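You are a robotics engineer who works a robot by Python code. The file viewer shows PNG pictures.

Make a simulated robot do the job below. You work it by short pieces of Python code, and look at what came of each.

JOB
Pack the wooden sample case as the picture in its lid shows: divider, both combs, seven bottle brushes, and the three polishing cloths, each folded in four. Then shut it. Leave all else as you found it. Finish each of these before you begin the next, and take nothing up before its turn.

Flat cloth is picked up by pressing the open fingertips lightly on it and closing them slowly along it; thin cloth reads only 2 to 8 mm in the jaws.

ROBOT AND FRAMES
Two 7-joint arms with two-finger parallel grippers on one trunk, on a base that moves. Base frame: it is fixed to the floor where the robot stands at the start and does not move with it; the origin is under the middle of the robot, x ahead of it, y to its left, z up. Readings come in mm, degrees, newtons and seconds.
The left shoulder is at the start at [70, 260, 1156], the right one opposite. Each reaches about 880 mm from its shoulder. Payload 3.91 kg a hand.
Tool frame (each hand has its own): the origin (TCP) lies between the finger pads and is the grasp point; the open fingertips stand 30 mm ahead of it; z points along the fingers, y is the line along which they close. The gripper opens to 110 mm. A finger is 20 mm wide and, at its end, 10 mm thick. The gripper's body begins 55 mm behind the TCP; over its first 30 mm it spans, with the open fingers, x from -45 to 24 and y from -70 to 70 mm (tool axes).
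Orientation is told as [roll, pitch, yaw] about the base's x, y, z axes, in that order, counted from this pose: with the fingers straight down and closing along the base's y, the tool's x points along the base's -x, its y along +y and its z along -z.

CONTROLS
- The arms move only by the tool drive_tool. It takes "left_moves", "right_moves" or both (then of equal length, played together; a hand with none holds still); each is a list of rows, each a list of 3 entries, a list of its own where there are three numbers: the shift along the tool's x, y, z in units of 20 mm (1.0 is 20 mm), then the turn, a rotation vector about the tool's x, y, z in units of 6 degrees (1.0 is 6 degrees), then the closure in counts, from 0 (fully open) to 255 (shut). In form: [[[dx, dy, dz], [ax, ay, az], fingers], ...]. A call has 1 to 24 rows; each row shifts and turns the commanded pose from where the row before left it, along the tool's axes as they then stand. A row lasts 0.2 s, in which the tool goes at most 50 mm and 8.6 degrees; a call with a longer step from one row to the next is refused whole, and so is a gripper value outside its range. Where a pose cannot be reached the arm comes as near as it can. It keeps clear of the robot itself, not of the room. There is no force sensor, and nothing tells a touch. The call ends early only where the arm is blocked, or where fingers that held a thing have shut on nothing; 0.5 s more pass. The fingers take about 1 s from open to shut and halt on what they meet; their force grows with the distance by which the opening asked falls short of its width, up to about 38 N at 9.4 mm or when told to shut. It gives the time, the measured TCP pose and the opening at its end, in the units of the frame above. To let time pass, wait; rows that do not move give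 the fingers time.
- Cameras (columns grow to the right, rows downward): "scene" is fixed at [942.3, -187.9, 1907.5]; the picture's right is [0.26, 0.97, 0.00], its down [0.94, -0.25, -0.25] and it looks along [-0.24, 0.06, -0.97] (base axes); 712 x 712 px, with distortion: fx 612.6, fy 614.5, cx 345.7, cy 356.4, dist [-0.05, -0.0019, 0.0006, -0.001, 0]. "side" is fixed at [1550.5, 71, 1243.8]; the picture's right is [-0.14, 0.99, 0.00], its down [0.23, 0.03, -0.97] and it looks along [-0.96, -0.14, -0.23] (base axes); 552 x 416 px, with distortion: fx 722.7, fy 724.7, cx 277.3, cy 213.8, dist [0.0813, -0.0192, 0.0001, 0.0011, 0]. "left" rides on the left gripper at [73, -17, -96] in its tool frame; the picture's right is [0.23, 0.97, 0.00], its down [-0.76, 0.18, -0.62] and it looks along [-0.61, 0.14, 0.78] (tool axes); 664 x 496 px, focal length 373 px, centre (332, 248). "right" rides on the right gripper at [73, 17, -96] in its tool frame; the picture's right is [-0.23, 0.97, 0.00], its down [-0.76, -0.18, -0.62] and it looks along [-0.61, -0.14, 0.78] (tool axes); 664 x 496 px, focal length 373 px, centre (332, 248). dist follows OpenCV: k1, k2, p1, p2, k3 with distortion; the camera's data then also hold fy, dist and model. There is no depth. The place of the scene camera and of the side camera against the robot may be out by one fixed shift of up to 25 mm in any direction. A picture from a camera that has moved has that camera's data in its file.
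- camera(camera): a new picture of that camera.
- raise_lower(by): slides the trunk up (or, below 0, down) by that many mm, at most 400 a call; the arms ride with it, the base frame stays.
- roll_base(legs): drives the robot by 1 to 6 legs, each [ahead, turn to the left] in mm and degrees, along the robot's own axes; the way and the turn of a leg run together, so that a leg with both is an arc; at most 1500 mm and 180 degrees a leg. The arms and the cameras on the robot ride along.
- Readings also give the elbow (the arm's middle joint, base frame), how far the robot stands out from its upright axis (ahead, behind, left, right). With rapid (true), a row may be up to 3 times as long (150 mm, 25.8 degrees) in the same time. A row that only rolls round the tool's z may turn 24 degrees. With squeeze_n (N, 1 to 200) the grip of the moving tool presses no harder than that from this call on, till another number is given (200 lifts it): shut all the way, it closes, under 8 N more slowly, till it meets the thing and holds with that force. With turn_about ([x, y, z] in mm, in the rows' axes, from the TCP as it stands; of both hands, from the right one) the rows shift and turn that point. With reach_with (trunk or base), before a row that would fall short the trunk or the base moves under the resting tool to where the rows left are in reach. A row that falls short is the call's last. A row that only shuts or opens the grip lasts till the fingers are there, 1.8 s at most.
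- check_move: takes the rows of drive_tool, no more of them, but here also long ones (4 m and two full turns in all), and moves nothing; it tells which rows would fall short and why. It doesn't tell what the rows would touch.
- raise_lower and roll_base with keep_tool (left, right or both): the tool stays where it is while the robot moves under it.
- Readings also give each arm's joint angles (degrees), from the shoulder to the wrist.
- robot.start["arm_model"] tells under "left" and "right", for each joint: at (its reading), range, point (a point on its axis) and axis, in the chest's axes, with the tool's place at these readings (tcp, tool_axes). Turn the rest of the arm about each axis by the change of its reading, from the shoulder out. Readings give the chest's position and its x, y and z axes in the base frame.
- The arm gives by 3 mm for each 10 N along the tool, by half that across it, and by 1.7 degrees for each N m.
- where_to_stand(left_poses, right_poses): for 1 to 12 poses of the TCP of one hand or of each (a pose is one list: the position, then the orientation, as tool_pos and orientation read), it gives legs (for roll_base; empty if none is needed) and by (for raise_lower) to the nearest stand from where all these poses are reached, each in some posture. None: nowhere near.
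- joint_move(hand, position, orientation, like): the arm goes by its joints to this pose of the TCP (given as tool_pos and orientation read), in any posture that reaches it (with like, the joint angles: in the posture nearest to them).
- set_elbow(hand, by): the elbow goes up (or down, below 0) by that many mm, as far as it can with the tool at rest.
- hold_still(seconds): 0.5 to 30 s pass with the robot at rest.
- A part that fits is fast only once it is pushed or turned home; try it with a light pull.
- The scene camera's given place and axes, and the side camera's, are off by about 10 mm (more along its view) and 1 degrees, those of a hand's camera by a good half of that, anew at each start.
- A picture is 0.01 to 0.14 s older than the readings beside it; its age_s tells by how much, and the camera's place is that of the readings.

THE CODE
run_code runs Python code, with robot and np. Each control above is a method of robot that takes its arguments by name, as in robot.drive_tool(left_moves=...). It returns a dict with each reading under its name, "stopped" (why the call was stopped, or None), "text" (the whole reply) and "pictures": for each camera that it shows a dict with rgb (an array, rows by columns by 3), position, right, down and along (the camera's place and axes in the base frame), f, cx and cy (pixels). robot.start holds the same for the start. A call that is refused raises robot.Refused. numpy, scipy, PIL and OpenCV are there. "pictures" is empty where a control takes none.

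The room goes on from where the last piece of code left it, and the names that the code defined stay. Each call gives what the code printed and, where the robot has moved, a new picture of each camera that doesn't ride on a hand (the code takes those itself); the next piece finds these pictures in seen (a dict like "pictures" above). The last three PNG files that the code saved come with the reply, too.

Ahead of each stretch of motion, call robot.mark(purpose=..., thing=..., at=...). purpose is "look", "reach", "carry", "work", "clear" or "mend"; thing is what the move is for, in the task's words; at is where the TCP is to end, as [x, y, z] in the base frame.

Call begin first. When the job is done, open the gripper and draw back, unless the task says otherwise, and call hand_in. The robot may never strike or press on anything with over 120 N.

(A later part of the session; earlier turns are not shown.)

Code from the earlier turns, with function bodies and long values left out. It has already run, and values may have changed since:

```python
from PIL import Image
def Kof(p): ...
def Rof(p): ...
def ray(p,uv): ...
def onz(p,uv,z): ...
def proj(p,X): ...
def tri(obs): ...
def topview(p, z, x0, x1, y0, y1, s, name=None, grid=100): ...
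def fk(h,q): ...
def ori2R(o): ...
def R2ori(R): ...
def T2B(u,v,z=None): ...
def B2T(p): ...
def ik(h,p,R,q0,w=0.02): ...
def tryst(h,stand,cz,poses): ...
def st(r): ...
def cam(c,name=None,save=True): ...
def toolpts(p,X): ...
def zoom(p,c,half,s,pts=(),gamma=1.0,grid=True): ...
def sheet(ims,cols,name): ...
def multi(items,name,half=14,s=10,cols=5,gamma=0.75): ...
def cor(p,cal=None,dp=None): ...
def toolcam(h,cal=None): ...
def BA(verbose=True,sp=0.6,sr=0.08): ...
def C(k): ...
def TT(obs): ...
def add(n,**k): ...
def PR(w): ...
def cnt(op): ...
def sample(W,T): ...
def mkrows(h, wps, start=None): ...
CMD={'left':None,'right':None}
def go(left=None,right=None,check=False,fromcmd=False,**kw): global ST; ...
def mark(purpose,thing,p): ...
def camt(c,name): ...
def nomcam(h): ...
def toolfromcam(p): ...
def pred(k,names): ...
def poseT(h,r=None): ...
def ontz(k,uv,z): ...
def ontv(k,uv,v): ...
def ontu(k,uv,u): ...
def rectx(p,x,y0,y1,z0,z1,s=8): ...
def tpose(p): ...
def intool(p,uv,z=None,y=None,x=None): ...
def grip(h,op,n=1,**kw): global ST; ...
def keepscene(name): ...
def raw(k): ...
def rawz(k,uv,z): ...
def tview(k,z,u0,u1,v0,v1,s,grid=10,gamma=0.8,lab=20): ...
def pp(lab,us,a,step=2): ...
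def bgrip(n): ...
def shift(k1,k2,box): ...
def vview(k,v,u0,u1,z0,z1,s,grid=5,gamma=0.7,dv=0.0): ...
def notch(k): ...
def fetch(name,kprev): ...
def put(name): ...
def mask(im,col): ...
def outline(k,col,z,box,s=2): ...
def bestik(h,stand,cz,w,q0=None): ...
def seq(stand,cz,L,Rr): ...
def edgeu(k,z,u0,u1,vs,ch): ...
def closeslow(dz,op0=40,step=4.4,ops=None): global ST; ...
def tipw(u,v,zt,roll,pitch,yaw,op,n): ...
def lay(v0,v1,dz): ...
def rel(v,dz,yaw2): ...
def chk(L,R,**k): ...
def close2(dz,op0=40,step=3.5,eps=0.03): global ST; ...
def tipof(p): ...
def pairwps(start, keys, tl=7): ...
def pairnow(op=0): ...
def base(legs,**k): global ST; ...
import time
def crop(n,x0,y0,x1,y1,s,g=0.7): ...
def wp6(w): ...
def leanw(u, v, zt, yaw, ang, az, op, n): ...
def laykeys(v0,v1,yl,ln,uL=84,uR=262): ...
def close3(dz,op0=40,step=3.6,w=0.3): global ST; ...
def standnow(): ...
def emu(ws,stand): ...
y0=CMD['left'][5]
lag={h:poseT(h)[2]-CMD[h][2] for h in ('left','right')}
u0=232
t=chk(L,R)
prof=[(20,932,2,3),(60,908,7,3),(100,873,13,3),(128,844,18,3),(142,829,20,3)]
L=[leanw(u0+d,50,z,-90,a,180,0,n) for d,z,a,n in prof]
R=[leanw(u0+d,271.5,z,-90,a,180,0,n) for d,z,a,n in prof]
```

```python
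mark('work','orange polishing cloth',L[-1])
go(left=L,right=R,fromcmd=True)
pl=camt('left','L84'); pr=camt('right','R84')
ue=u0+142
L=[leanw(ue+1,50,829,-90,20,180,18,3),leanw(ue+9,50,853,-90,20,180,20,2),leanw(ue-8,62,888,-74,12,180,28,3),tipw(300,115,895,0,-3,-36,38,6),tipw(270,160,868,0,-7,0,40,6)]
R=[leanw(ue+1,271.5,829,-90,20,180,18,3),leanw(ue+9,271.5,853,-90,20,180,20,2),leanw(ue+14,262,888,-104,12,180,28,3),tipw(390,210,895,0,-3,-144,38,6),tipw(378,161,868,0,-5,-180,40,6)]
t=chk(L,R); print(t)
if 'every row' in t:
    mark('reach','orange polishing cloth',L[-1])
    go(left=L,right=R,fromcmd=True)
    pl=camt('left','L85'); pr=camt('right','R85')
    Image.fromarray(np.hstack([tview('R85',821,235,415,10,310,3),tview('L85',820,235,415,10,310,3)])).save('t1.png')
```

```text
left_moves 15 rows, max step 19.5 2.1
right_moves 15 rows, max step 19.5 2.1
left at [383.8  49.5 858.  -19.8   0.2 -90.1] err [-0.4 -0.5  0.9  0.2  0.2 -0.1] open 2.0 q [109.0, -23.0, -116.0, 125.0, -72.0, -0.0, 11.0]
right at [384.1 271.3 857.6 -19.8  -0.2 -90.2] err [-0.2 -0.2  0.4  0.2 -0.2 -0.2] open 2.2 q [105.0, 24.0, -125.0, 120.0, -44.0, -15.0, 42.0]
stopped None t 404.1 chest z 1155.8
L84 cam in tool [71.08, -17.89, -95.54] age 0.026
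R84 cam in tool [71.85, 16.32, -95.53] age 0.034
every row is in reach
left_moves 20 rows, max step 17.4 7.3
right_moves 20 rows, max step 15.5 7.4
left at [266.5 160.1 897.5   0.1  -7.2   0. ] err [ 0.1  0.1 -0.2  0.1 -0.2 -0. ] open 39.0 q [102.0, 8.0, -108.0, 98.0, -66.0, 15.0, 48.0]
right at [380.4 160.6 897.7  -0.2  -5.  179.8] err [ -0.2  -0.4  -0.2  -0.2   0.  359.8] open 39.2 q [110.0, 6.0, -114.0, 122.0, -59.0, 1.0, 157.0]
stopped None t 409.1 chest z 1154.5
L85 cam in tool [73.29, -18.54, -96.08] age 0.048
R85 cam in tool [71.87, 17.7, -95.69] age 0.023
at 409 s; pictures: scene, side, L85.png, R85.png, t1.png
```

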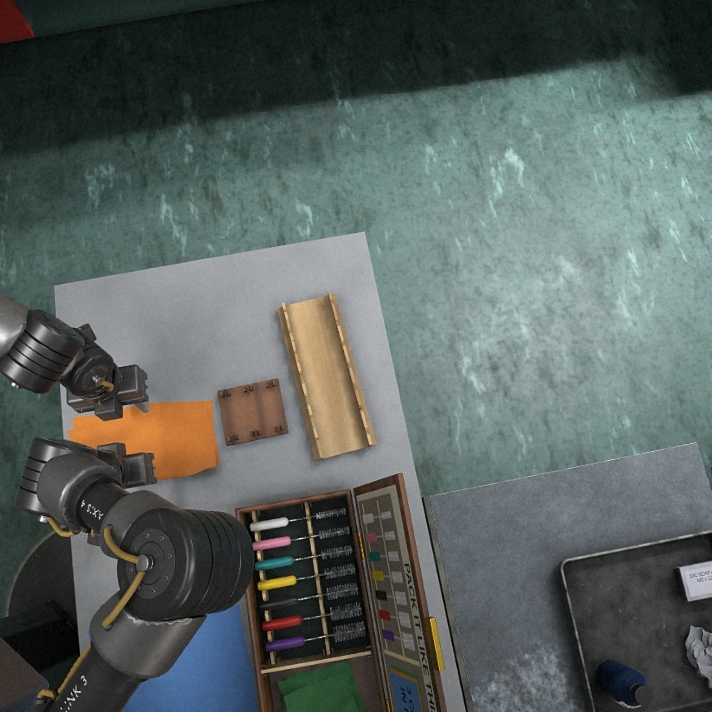

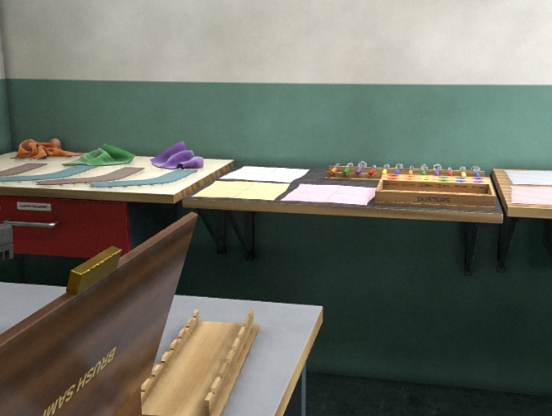

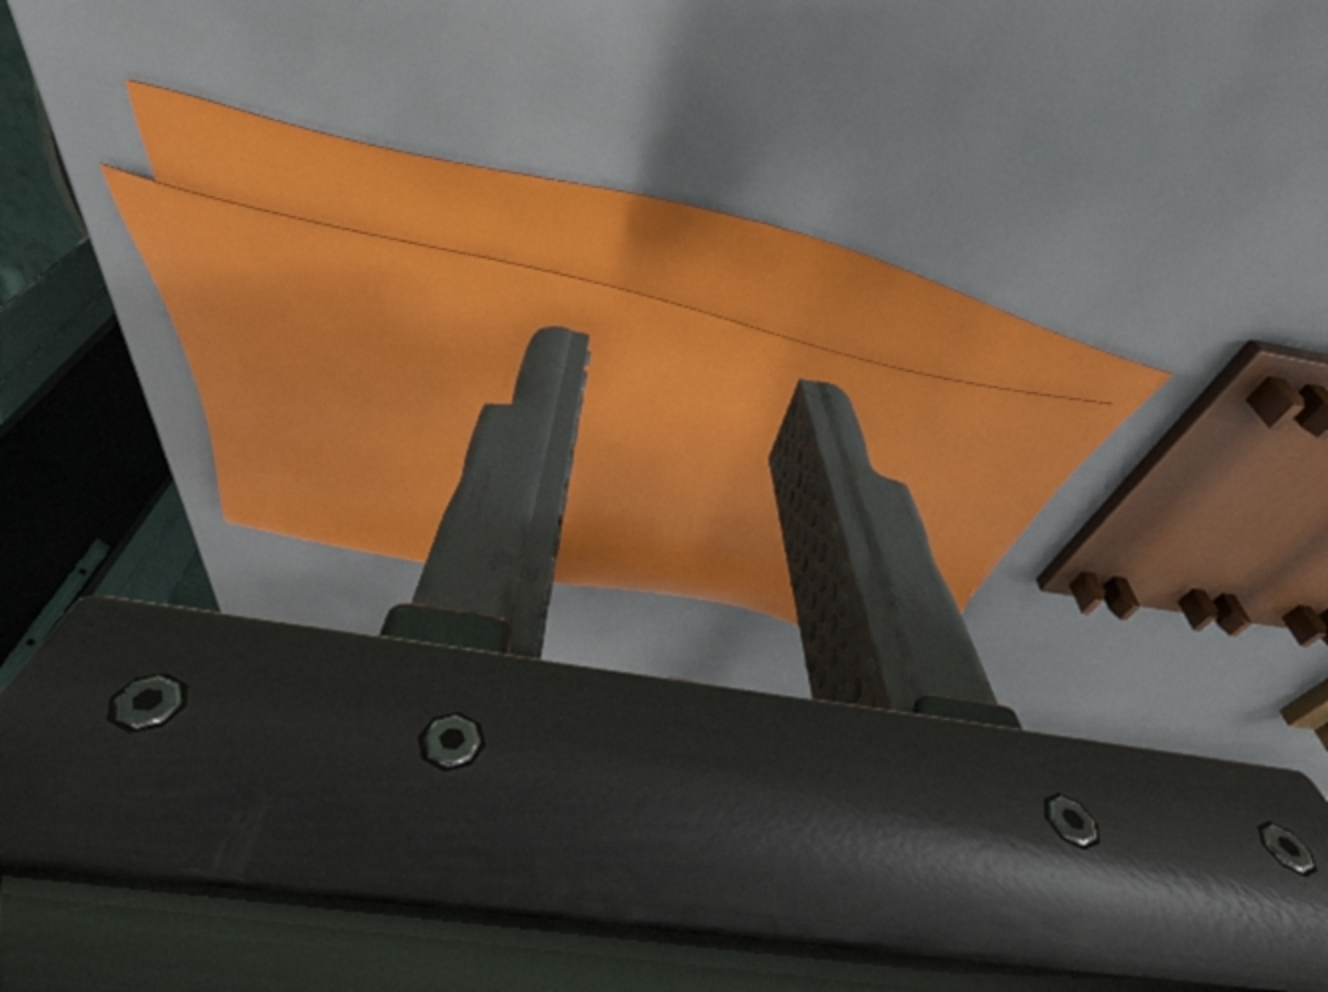

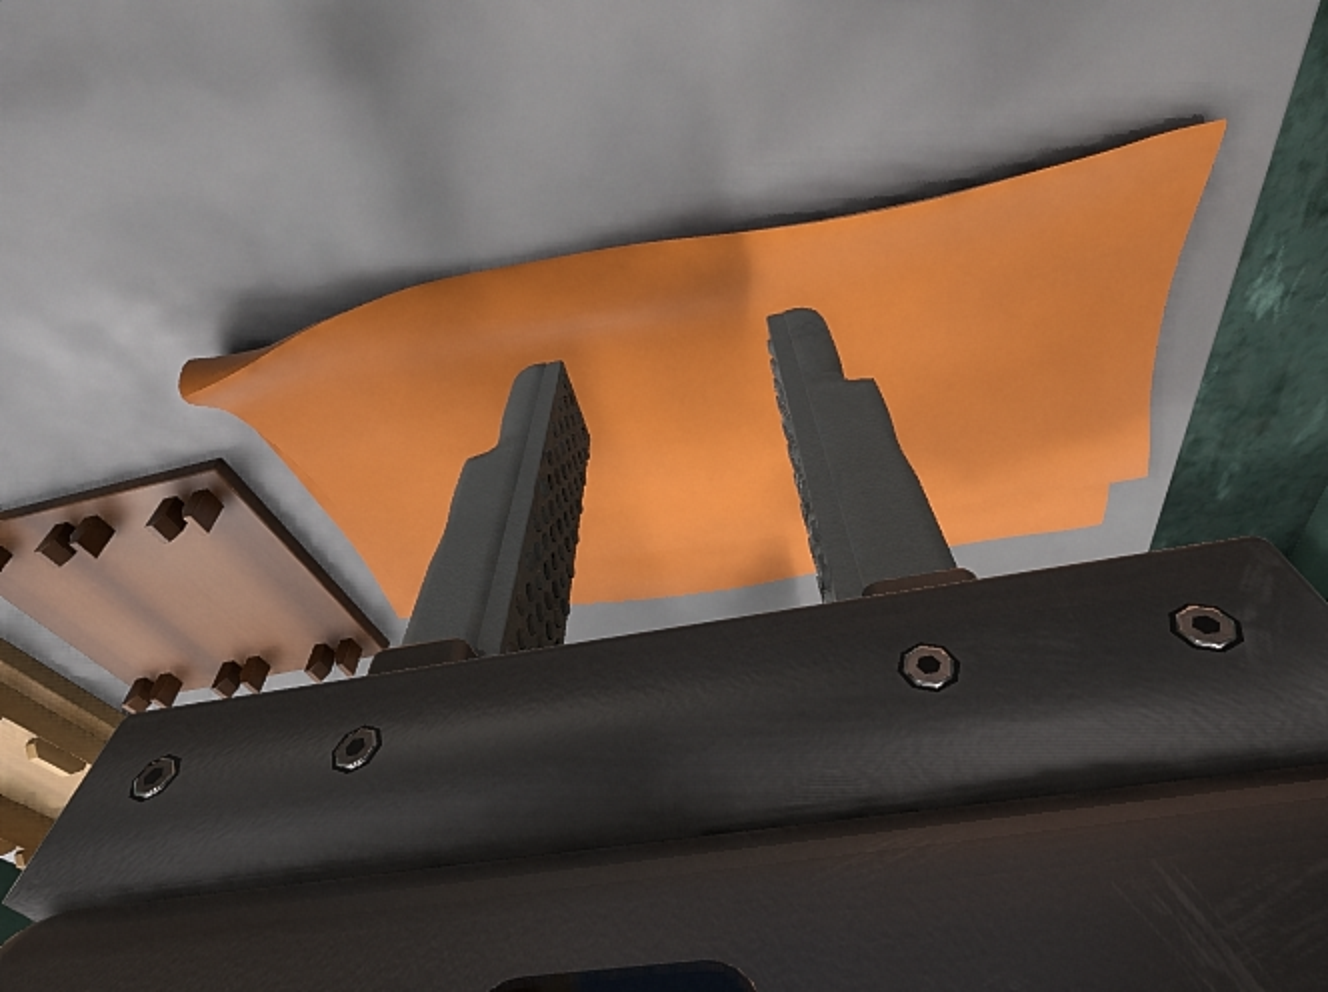

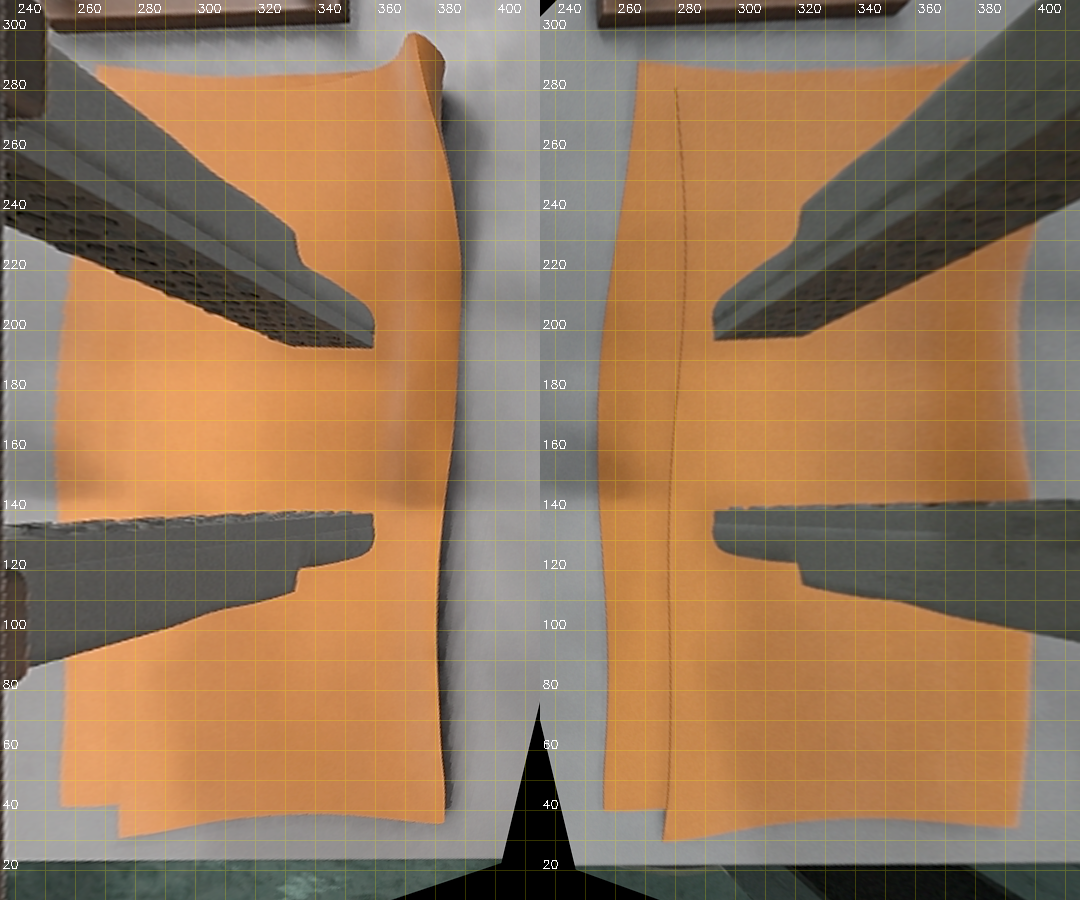

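```python
L=[tipw(270,163,836,0,-7,0,40,3),tipw(270,163,820.2,0,-7,0,40,3)]
R=[tipw(374,161.5,838,0,-7,-180,40,3),tipw(373.5,161.5,820.4,0,-7,-180,40,3)]
t=chk(L,R); print(t)
if 'every row' in t:
    mark('reach','orange polishing cloth',L[-1])
    go(left=L,right=R,fromcmd=True)
    pl=camt('left','L86'); pr=camt('right','R86')
    Image.fromarray(np.hstack([tview('R86',821,235,415,90,230,3.6),tview('L86',820,235,415,90,230,3.6)])).save('t1.png')
```

```text
every row is in reach
left_moves 6 rows, max step 12.5 0.0
right_moves 6 rows, max step 11.6 0.9
left at [266.6 162.5 852.1   0.2  -7.   -0. ] err [ 0.2 -0.5  2.2  0.2 -0.  -0. ] open 39.0 q [99.0, 6.0, -112.0, 95.0, -63.0, 11.0, 47.0]
right at [377.2 160.7 852.5  -0.1  -6.8 180. ] err [ -0.   -0.8   2.3  -0.1   0.2 360. ] open 39.2 q [104.0, 5.0, -117.0, 120.0, -58.0, -6.0, 154.0]
stopped None t 410.7 chest z 1154.3
L86 cam in tool [73.41, -18.46, -95.93] age 0.033
R86 cam in tool [72.01, 17.61, -95.73] age 0.041
at 411 s; pictures: scene, side, L86.png, R86.png, t1.png
```

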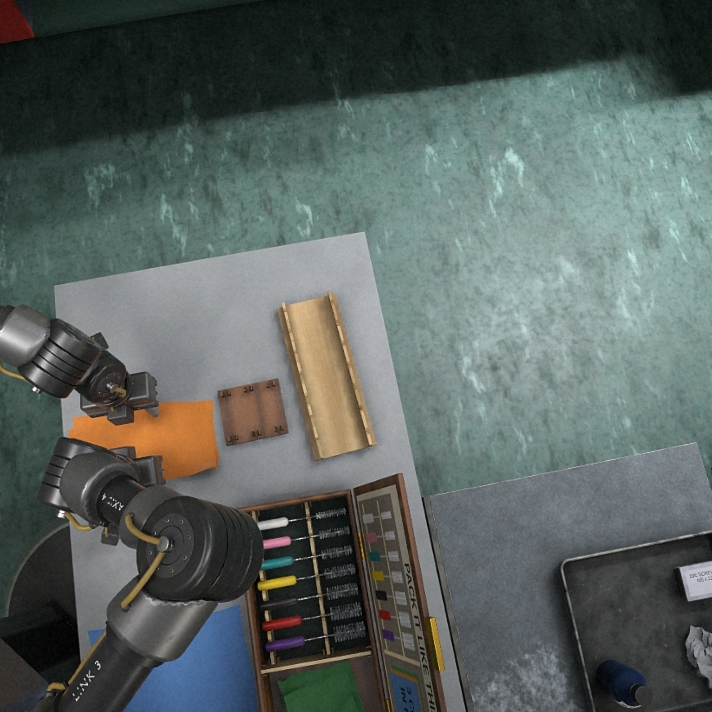

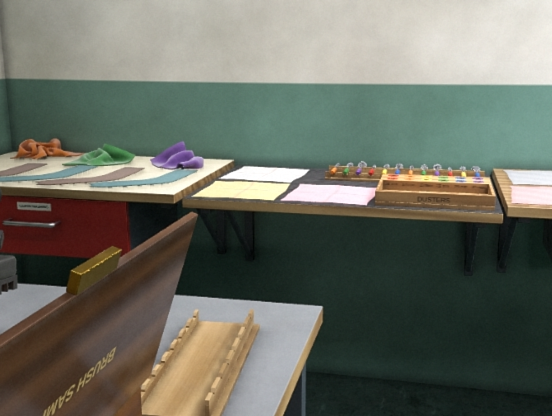

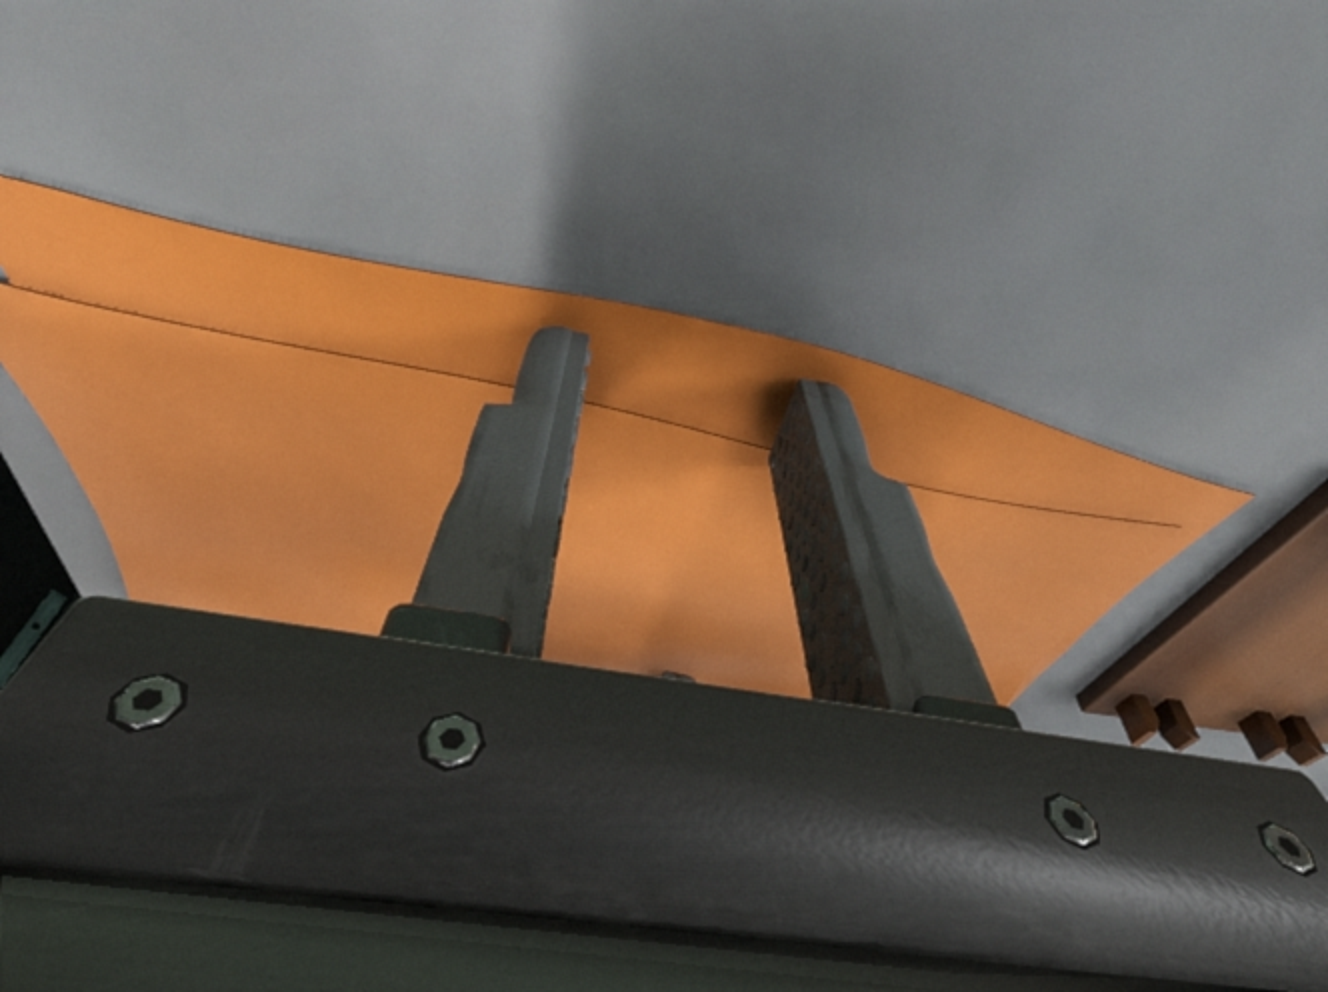

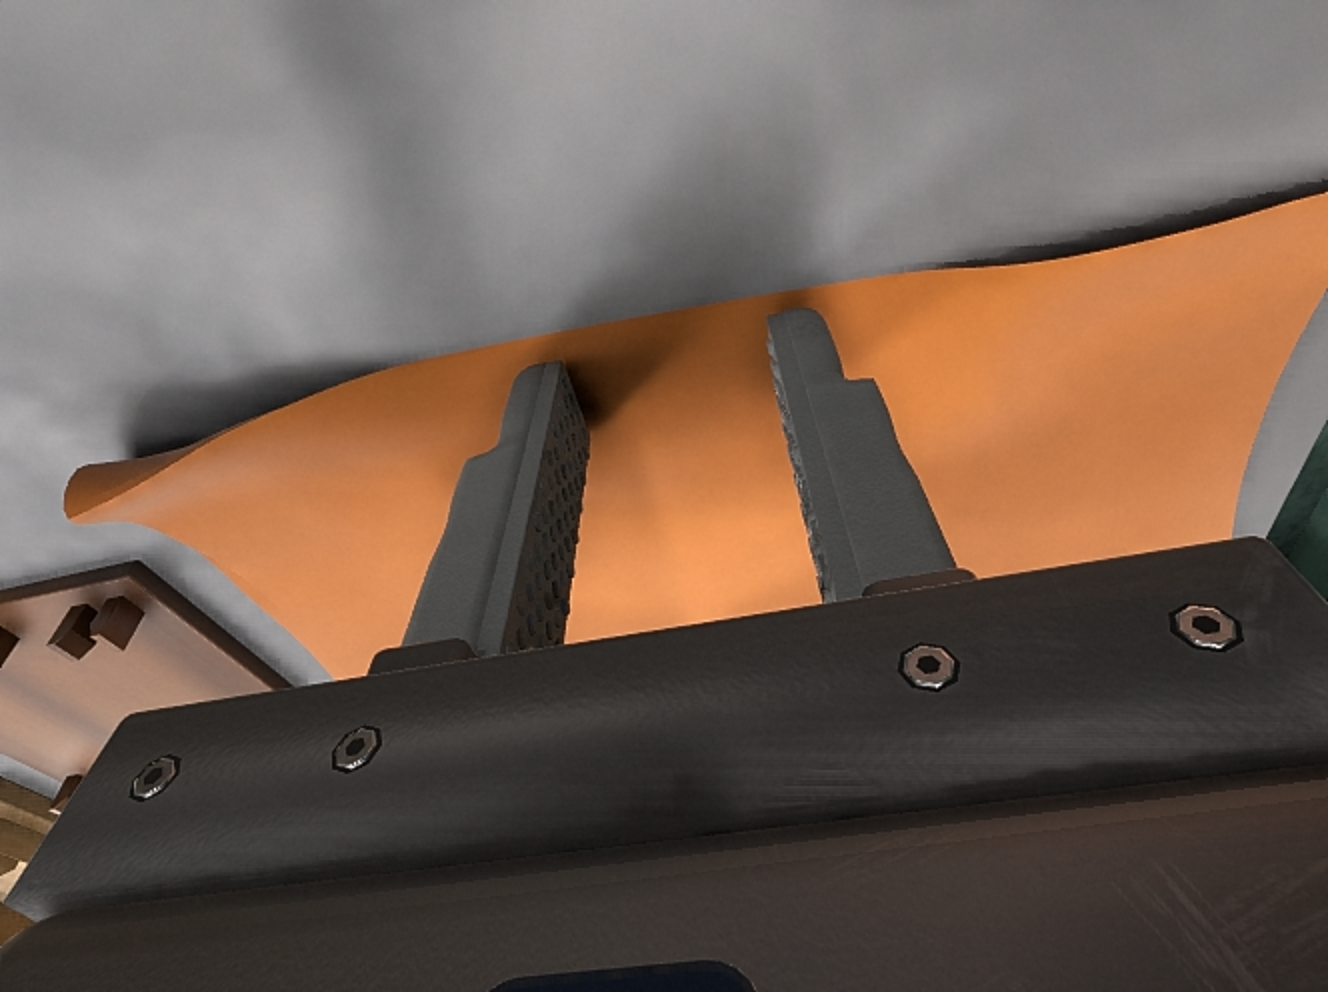

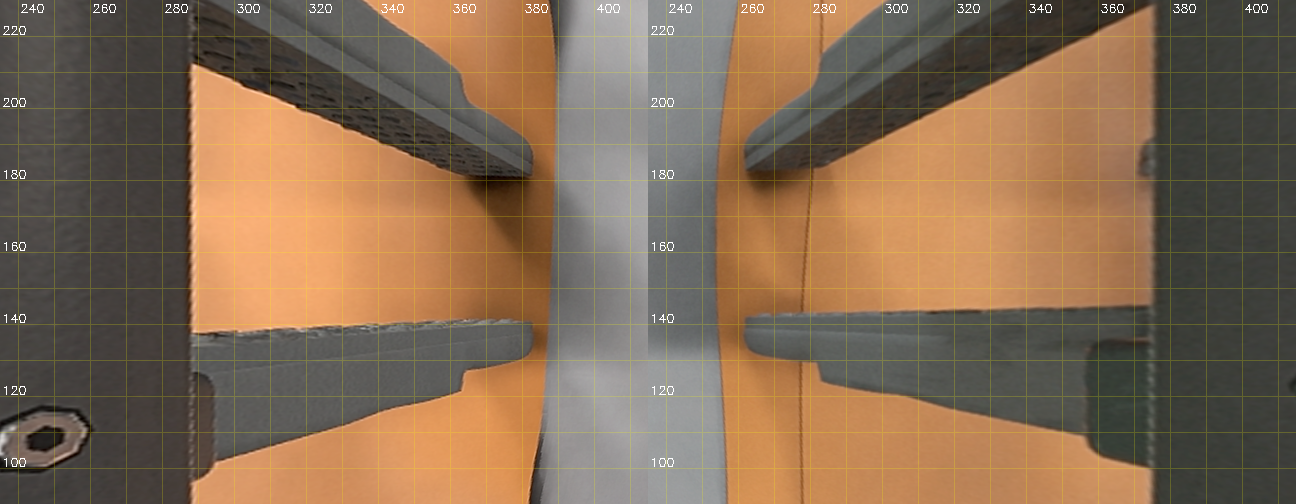

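```python
mark('work','orange polishing cloth',CMD['left'])
close2({'left':0,'right':0},op0=40,step=4.6,eps=0.03)
pl=camt('left','L87'); pr=camt('right','R87')
```

```text
left [267.3 162.7 852.3   0.   -7.1   0. ] lag 2.7 open 2.0
right [ 377.1  160.1  852.5   -0.3   -6.8 -179.9] lag 2.7 open 2.0
None 429.2
L87 cam in tool [73.37, -18.3, -96.11] age 0.053
R87 cam in tool [72.01, 17.52, -95.59] age 0.028
at 429 s; pictures: scene, side, L87.png, R87.png
```

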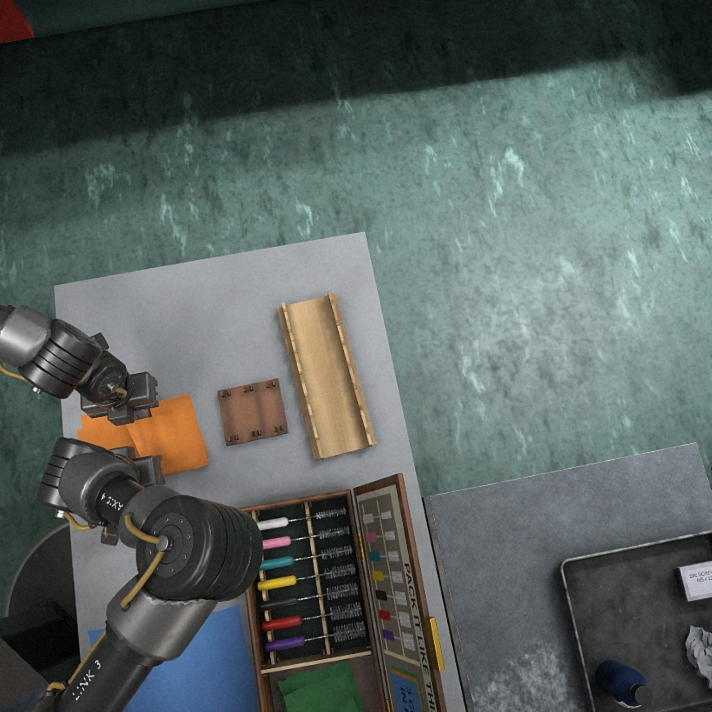

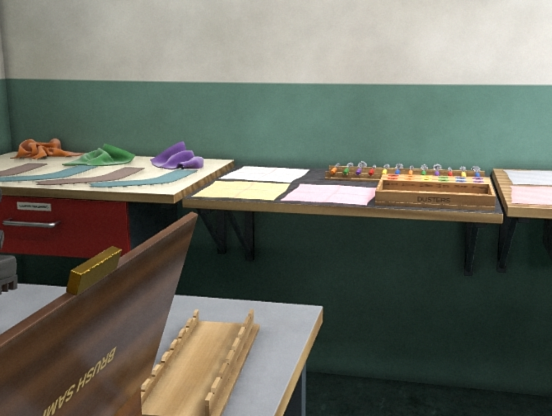

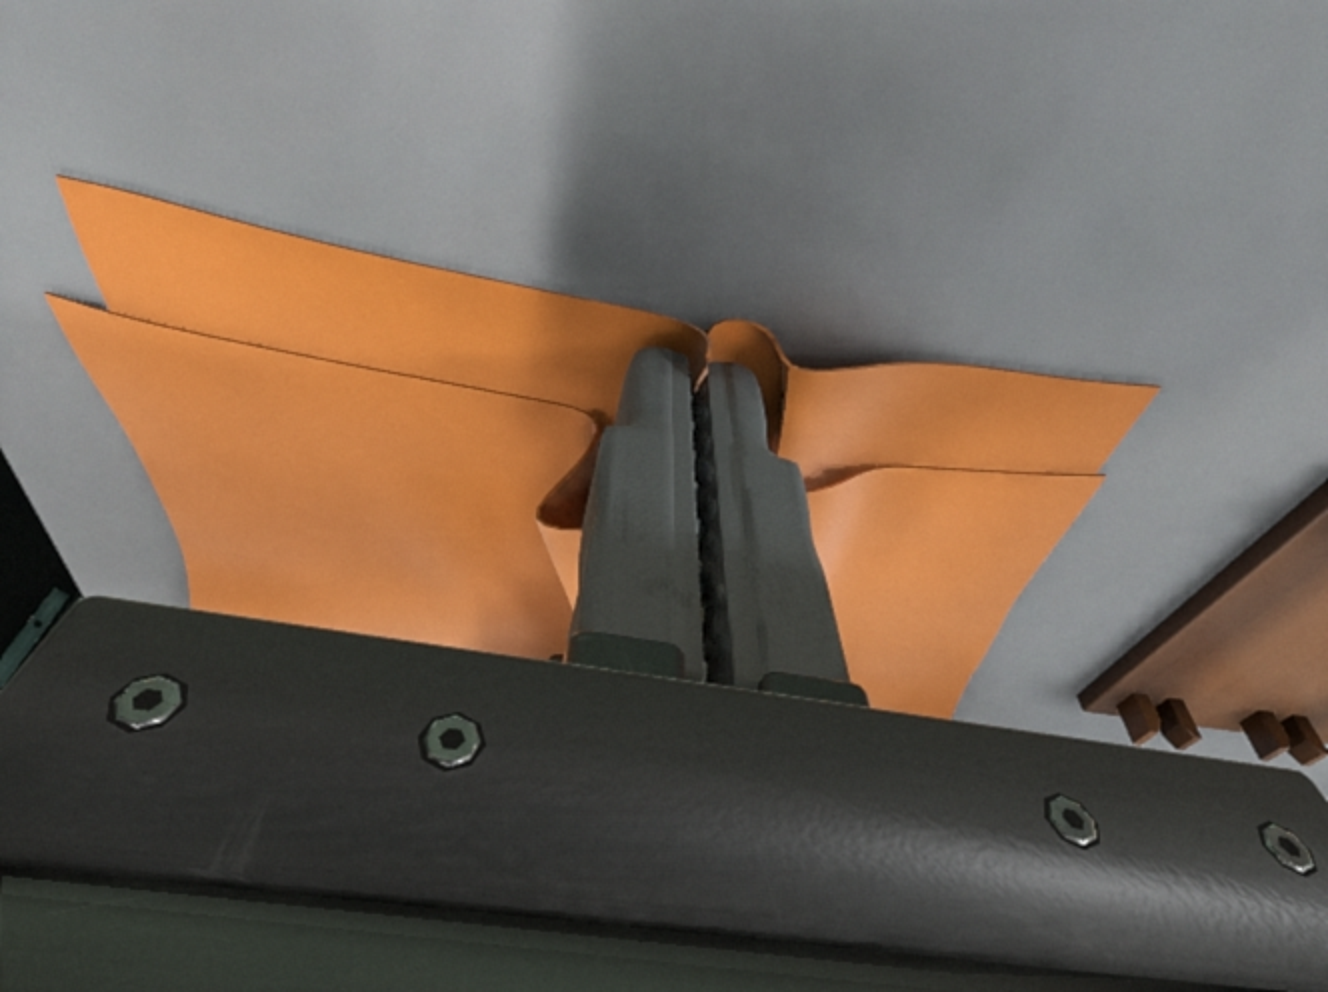

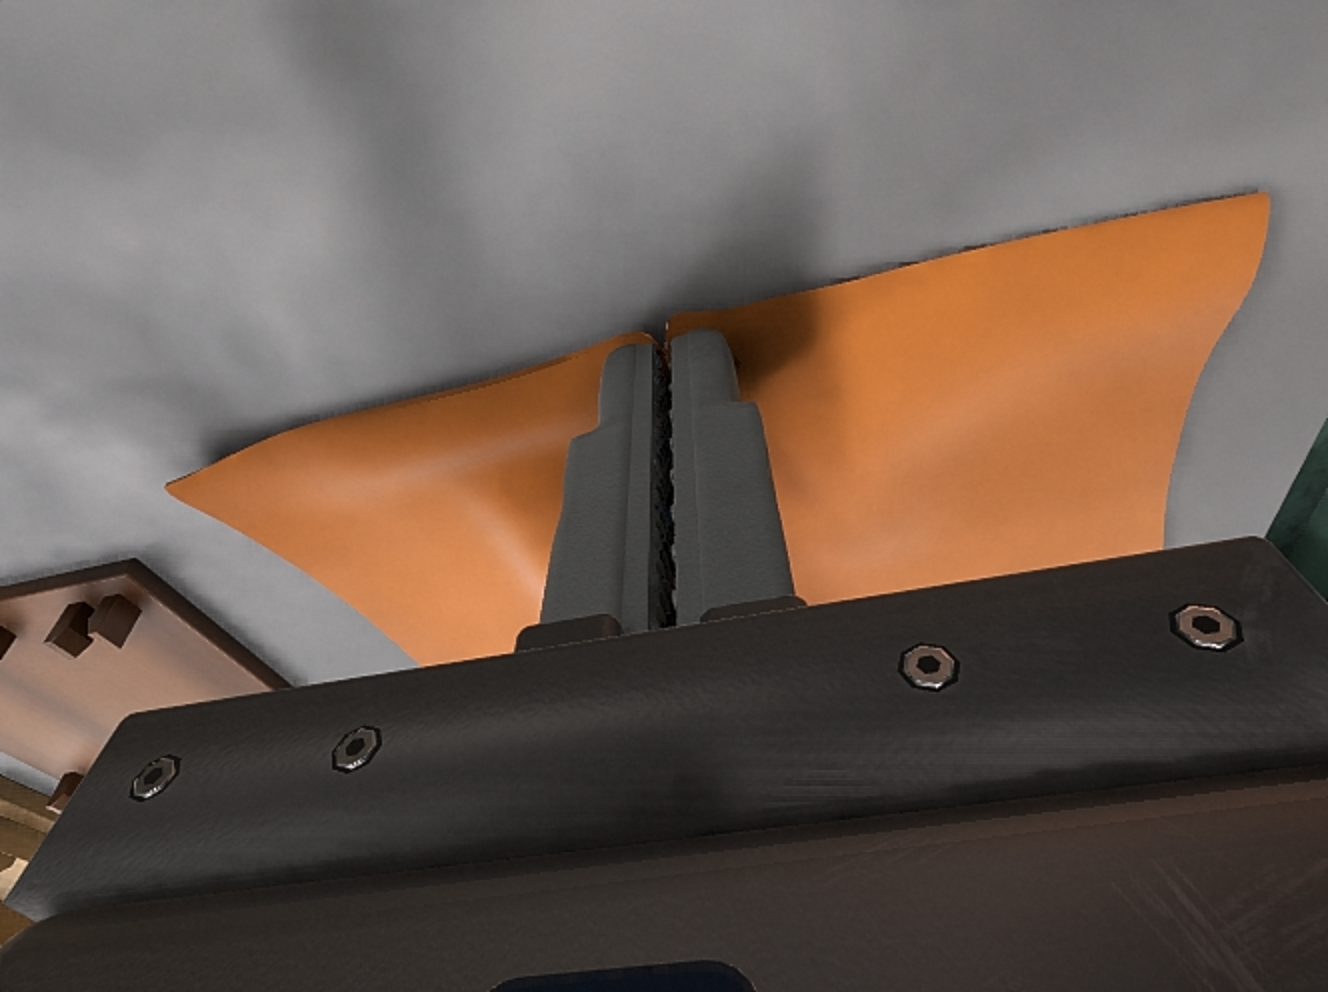

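```python
P0=pairnow(); print(np.round(P0,1))
L,R=pairwps(P0,[(P0[0]-4,P0[1]+3,900,0,102.5,P0[5],0,6),(P0[0]-14,P0[1]+12,962,0,102,P0[5]+4,0,5),(278,202,1015,0,102,32,0,6),(250,230,1052,0,102,61,0,7)])
t=chk(L,R); print(t)
if 'every row' in t:
    mark('work','orange polishing cloth',L[-1])
    go(left=L,right=R,fromcmd=True)
    time.sleep(1.0)
    pl=camt('left','L88'); pr=camt('right','R88')
```

```text
[321.8 162.2 820.    0.  103.5  -0.8   0. ]
every row is in reach
left_moves 24 rows, max step 15.1 5.9
right_moves 24 rows, max step 15.6 5.9
left at [ 224.   181.5 1082.6   -0.2   -7.2   60.9] err [ 0.5 -0.7  0.9 -0.2 -0.2 -0.1] open 2.0 q [124.0, 10.0, -108.0, 92.0, -69.0, 32.0, 103.0]
right at [ 276.6  276.  1082.4    0.    -6.6 -119. ] err [ 0.1 -1.8  0.6  0.   0.4  0. ] open 2.0 q [128.0, 3.0, -123.0, 81.0, -58.0, 46.0, 63.0]
stopped None t 434.5 chest z 1154.9
L88 cam in tool [74.26, -16.67, -95.91] age 0.026
R88 cam in tool [72.48, 16.29, -95.56] age 0.034
at 436 s; pictures: scene, side, L88.png, R88.png
```

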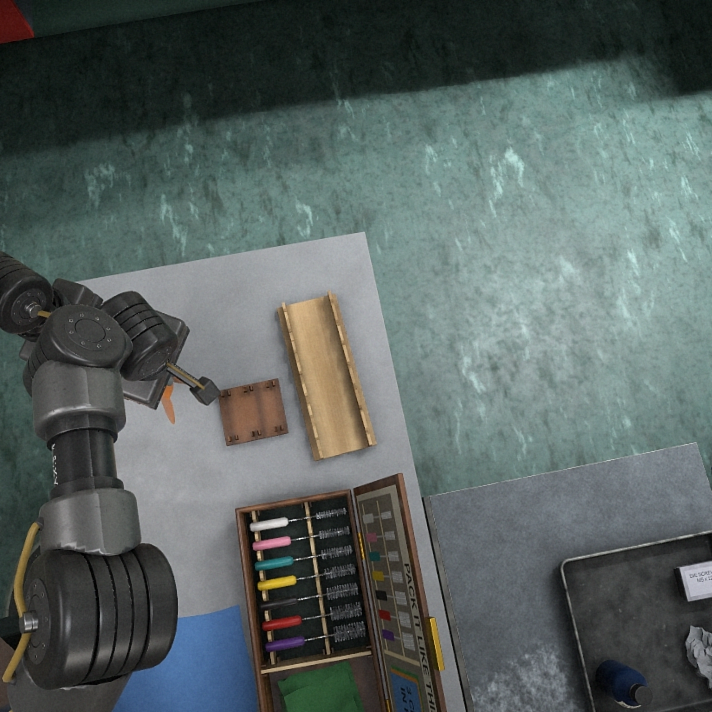

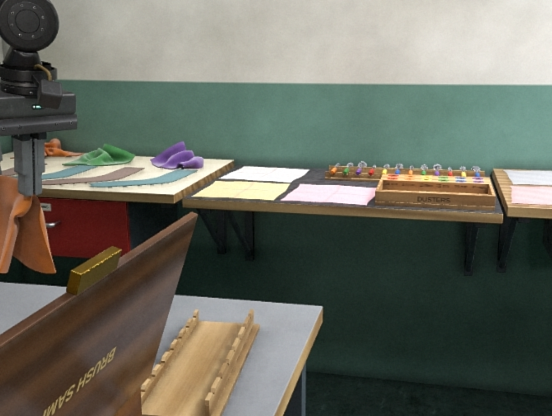

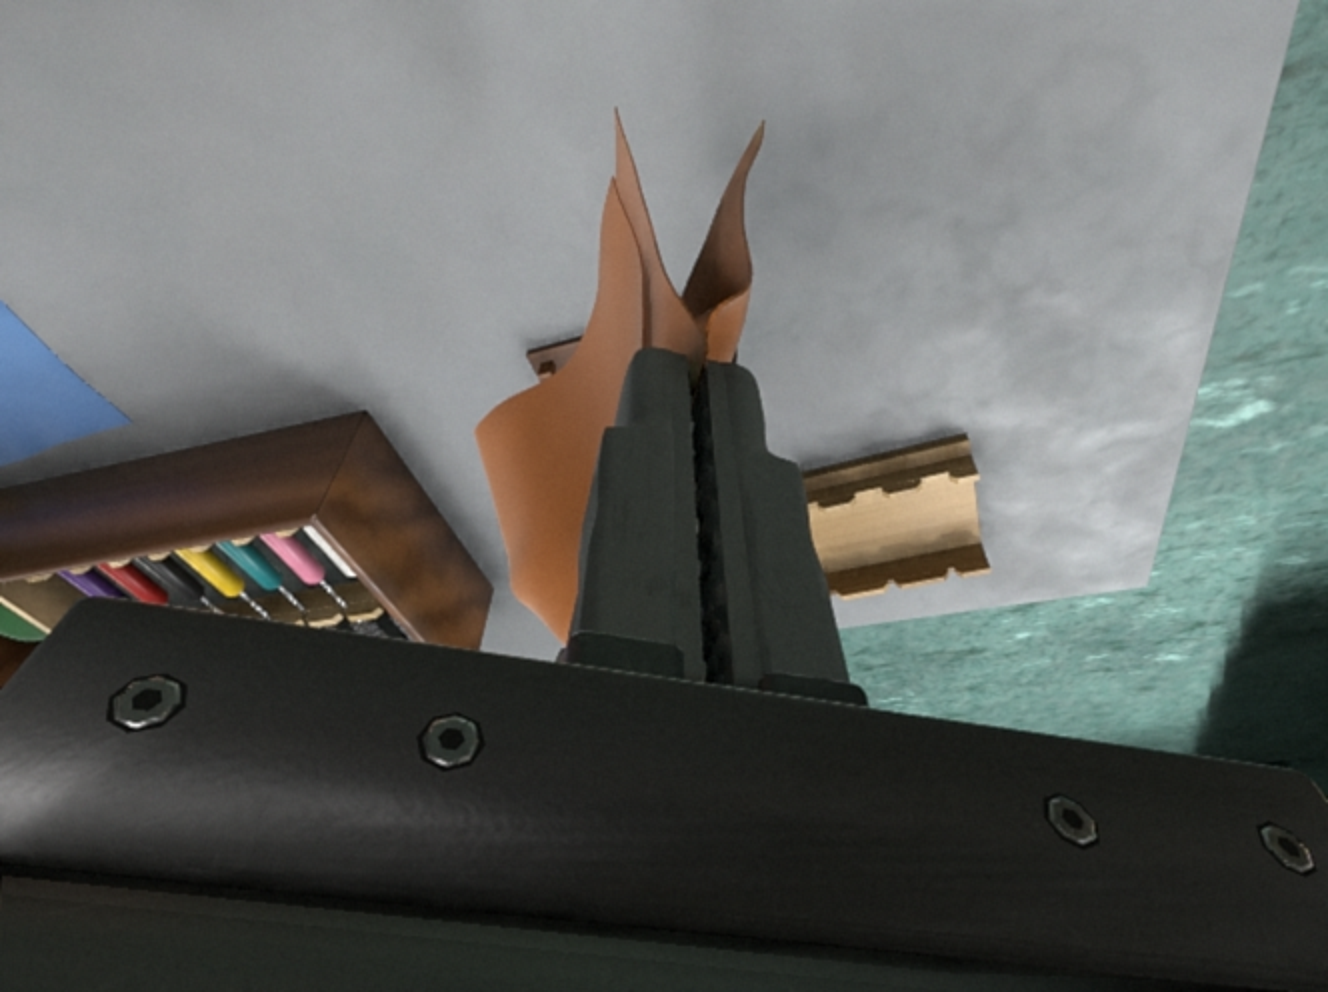

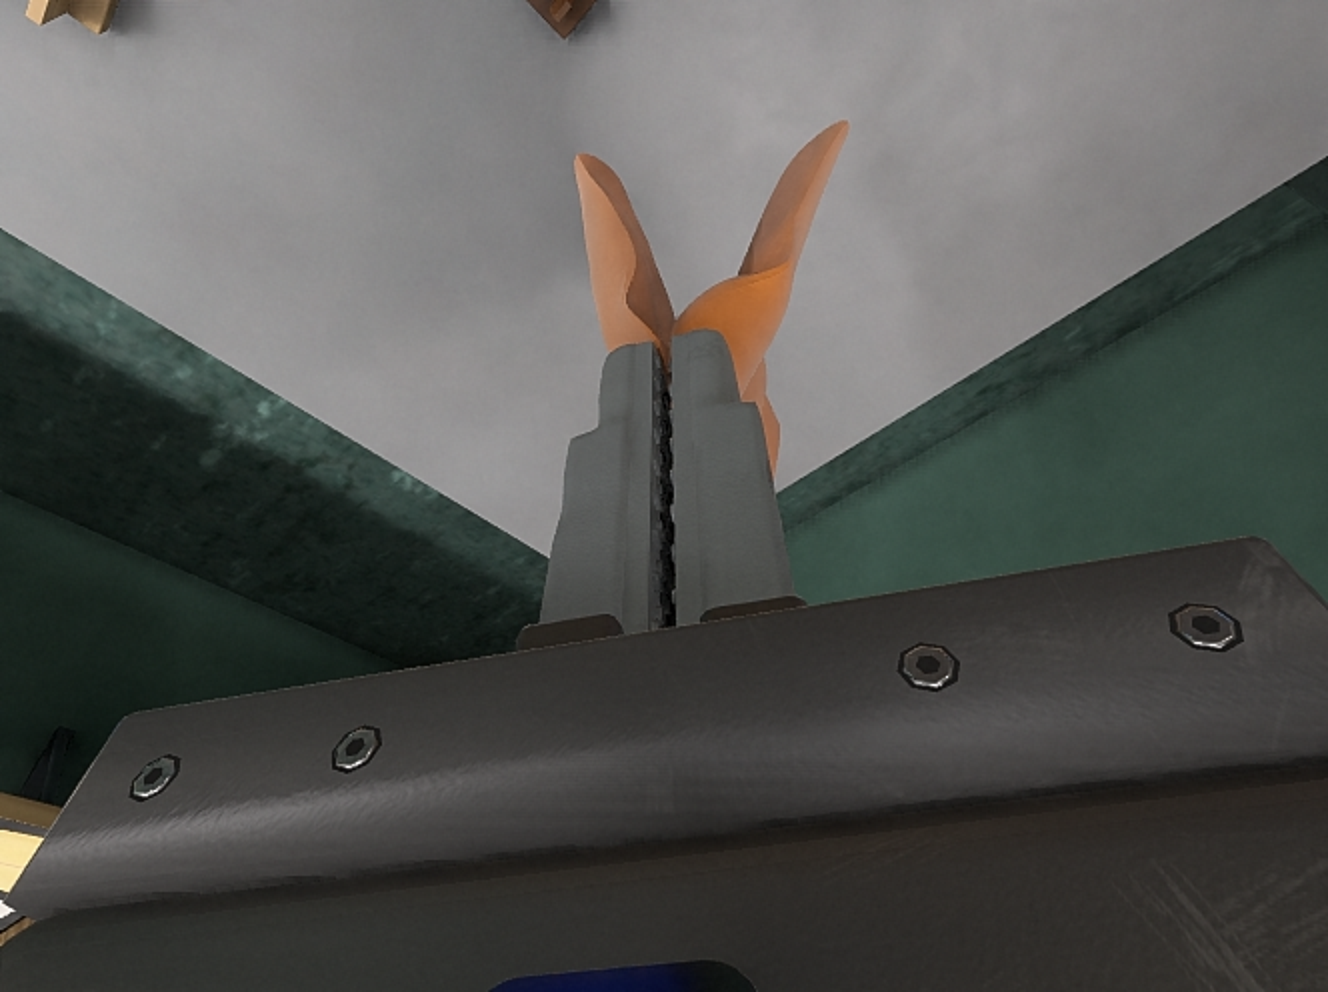

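```python
mark('carry','orange polishing cloth',(740,345,1082))
base([[0,-61.2]])
time.sleep(2.4)
pl=camt('left','L89'); pr=camt('right','R89')
```

```text
None t 438.8 base [ 619.5 -171.1] 71.3 chest z 1154.9
[ 739.7  346.4 1082.     0.1   -7.    -0.5] [ 847.9  345.6 1082.     0.    -6.8  179.5] 2.0 2.0
L89 cam in tool [73.08, -18.74, -96.05] age 0.048
R89 cam in tool [72.54, 17.82, -95.66] age 0.023
at 440 s; pictures: scene, side, L89.png, R89.png
```

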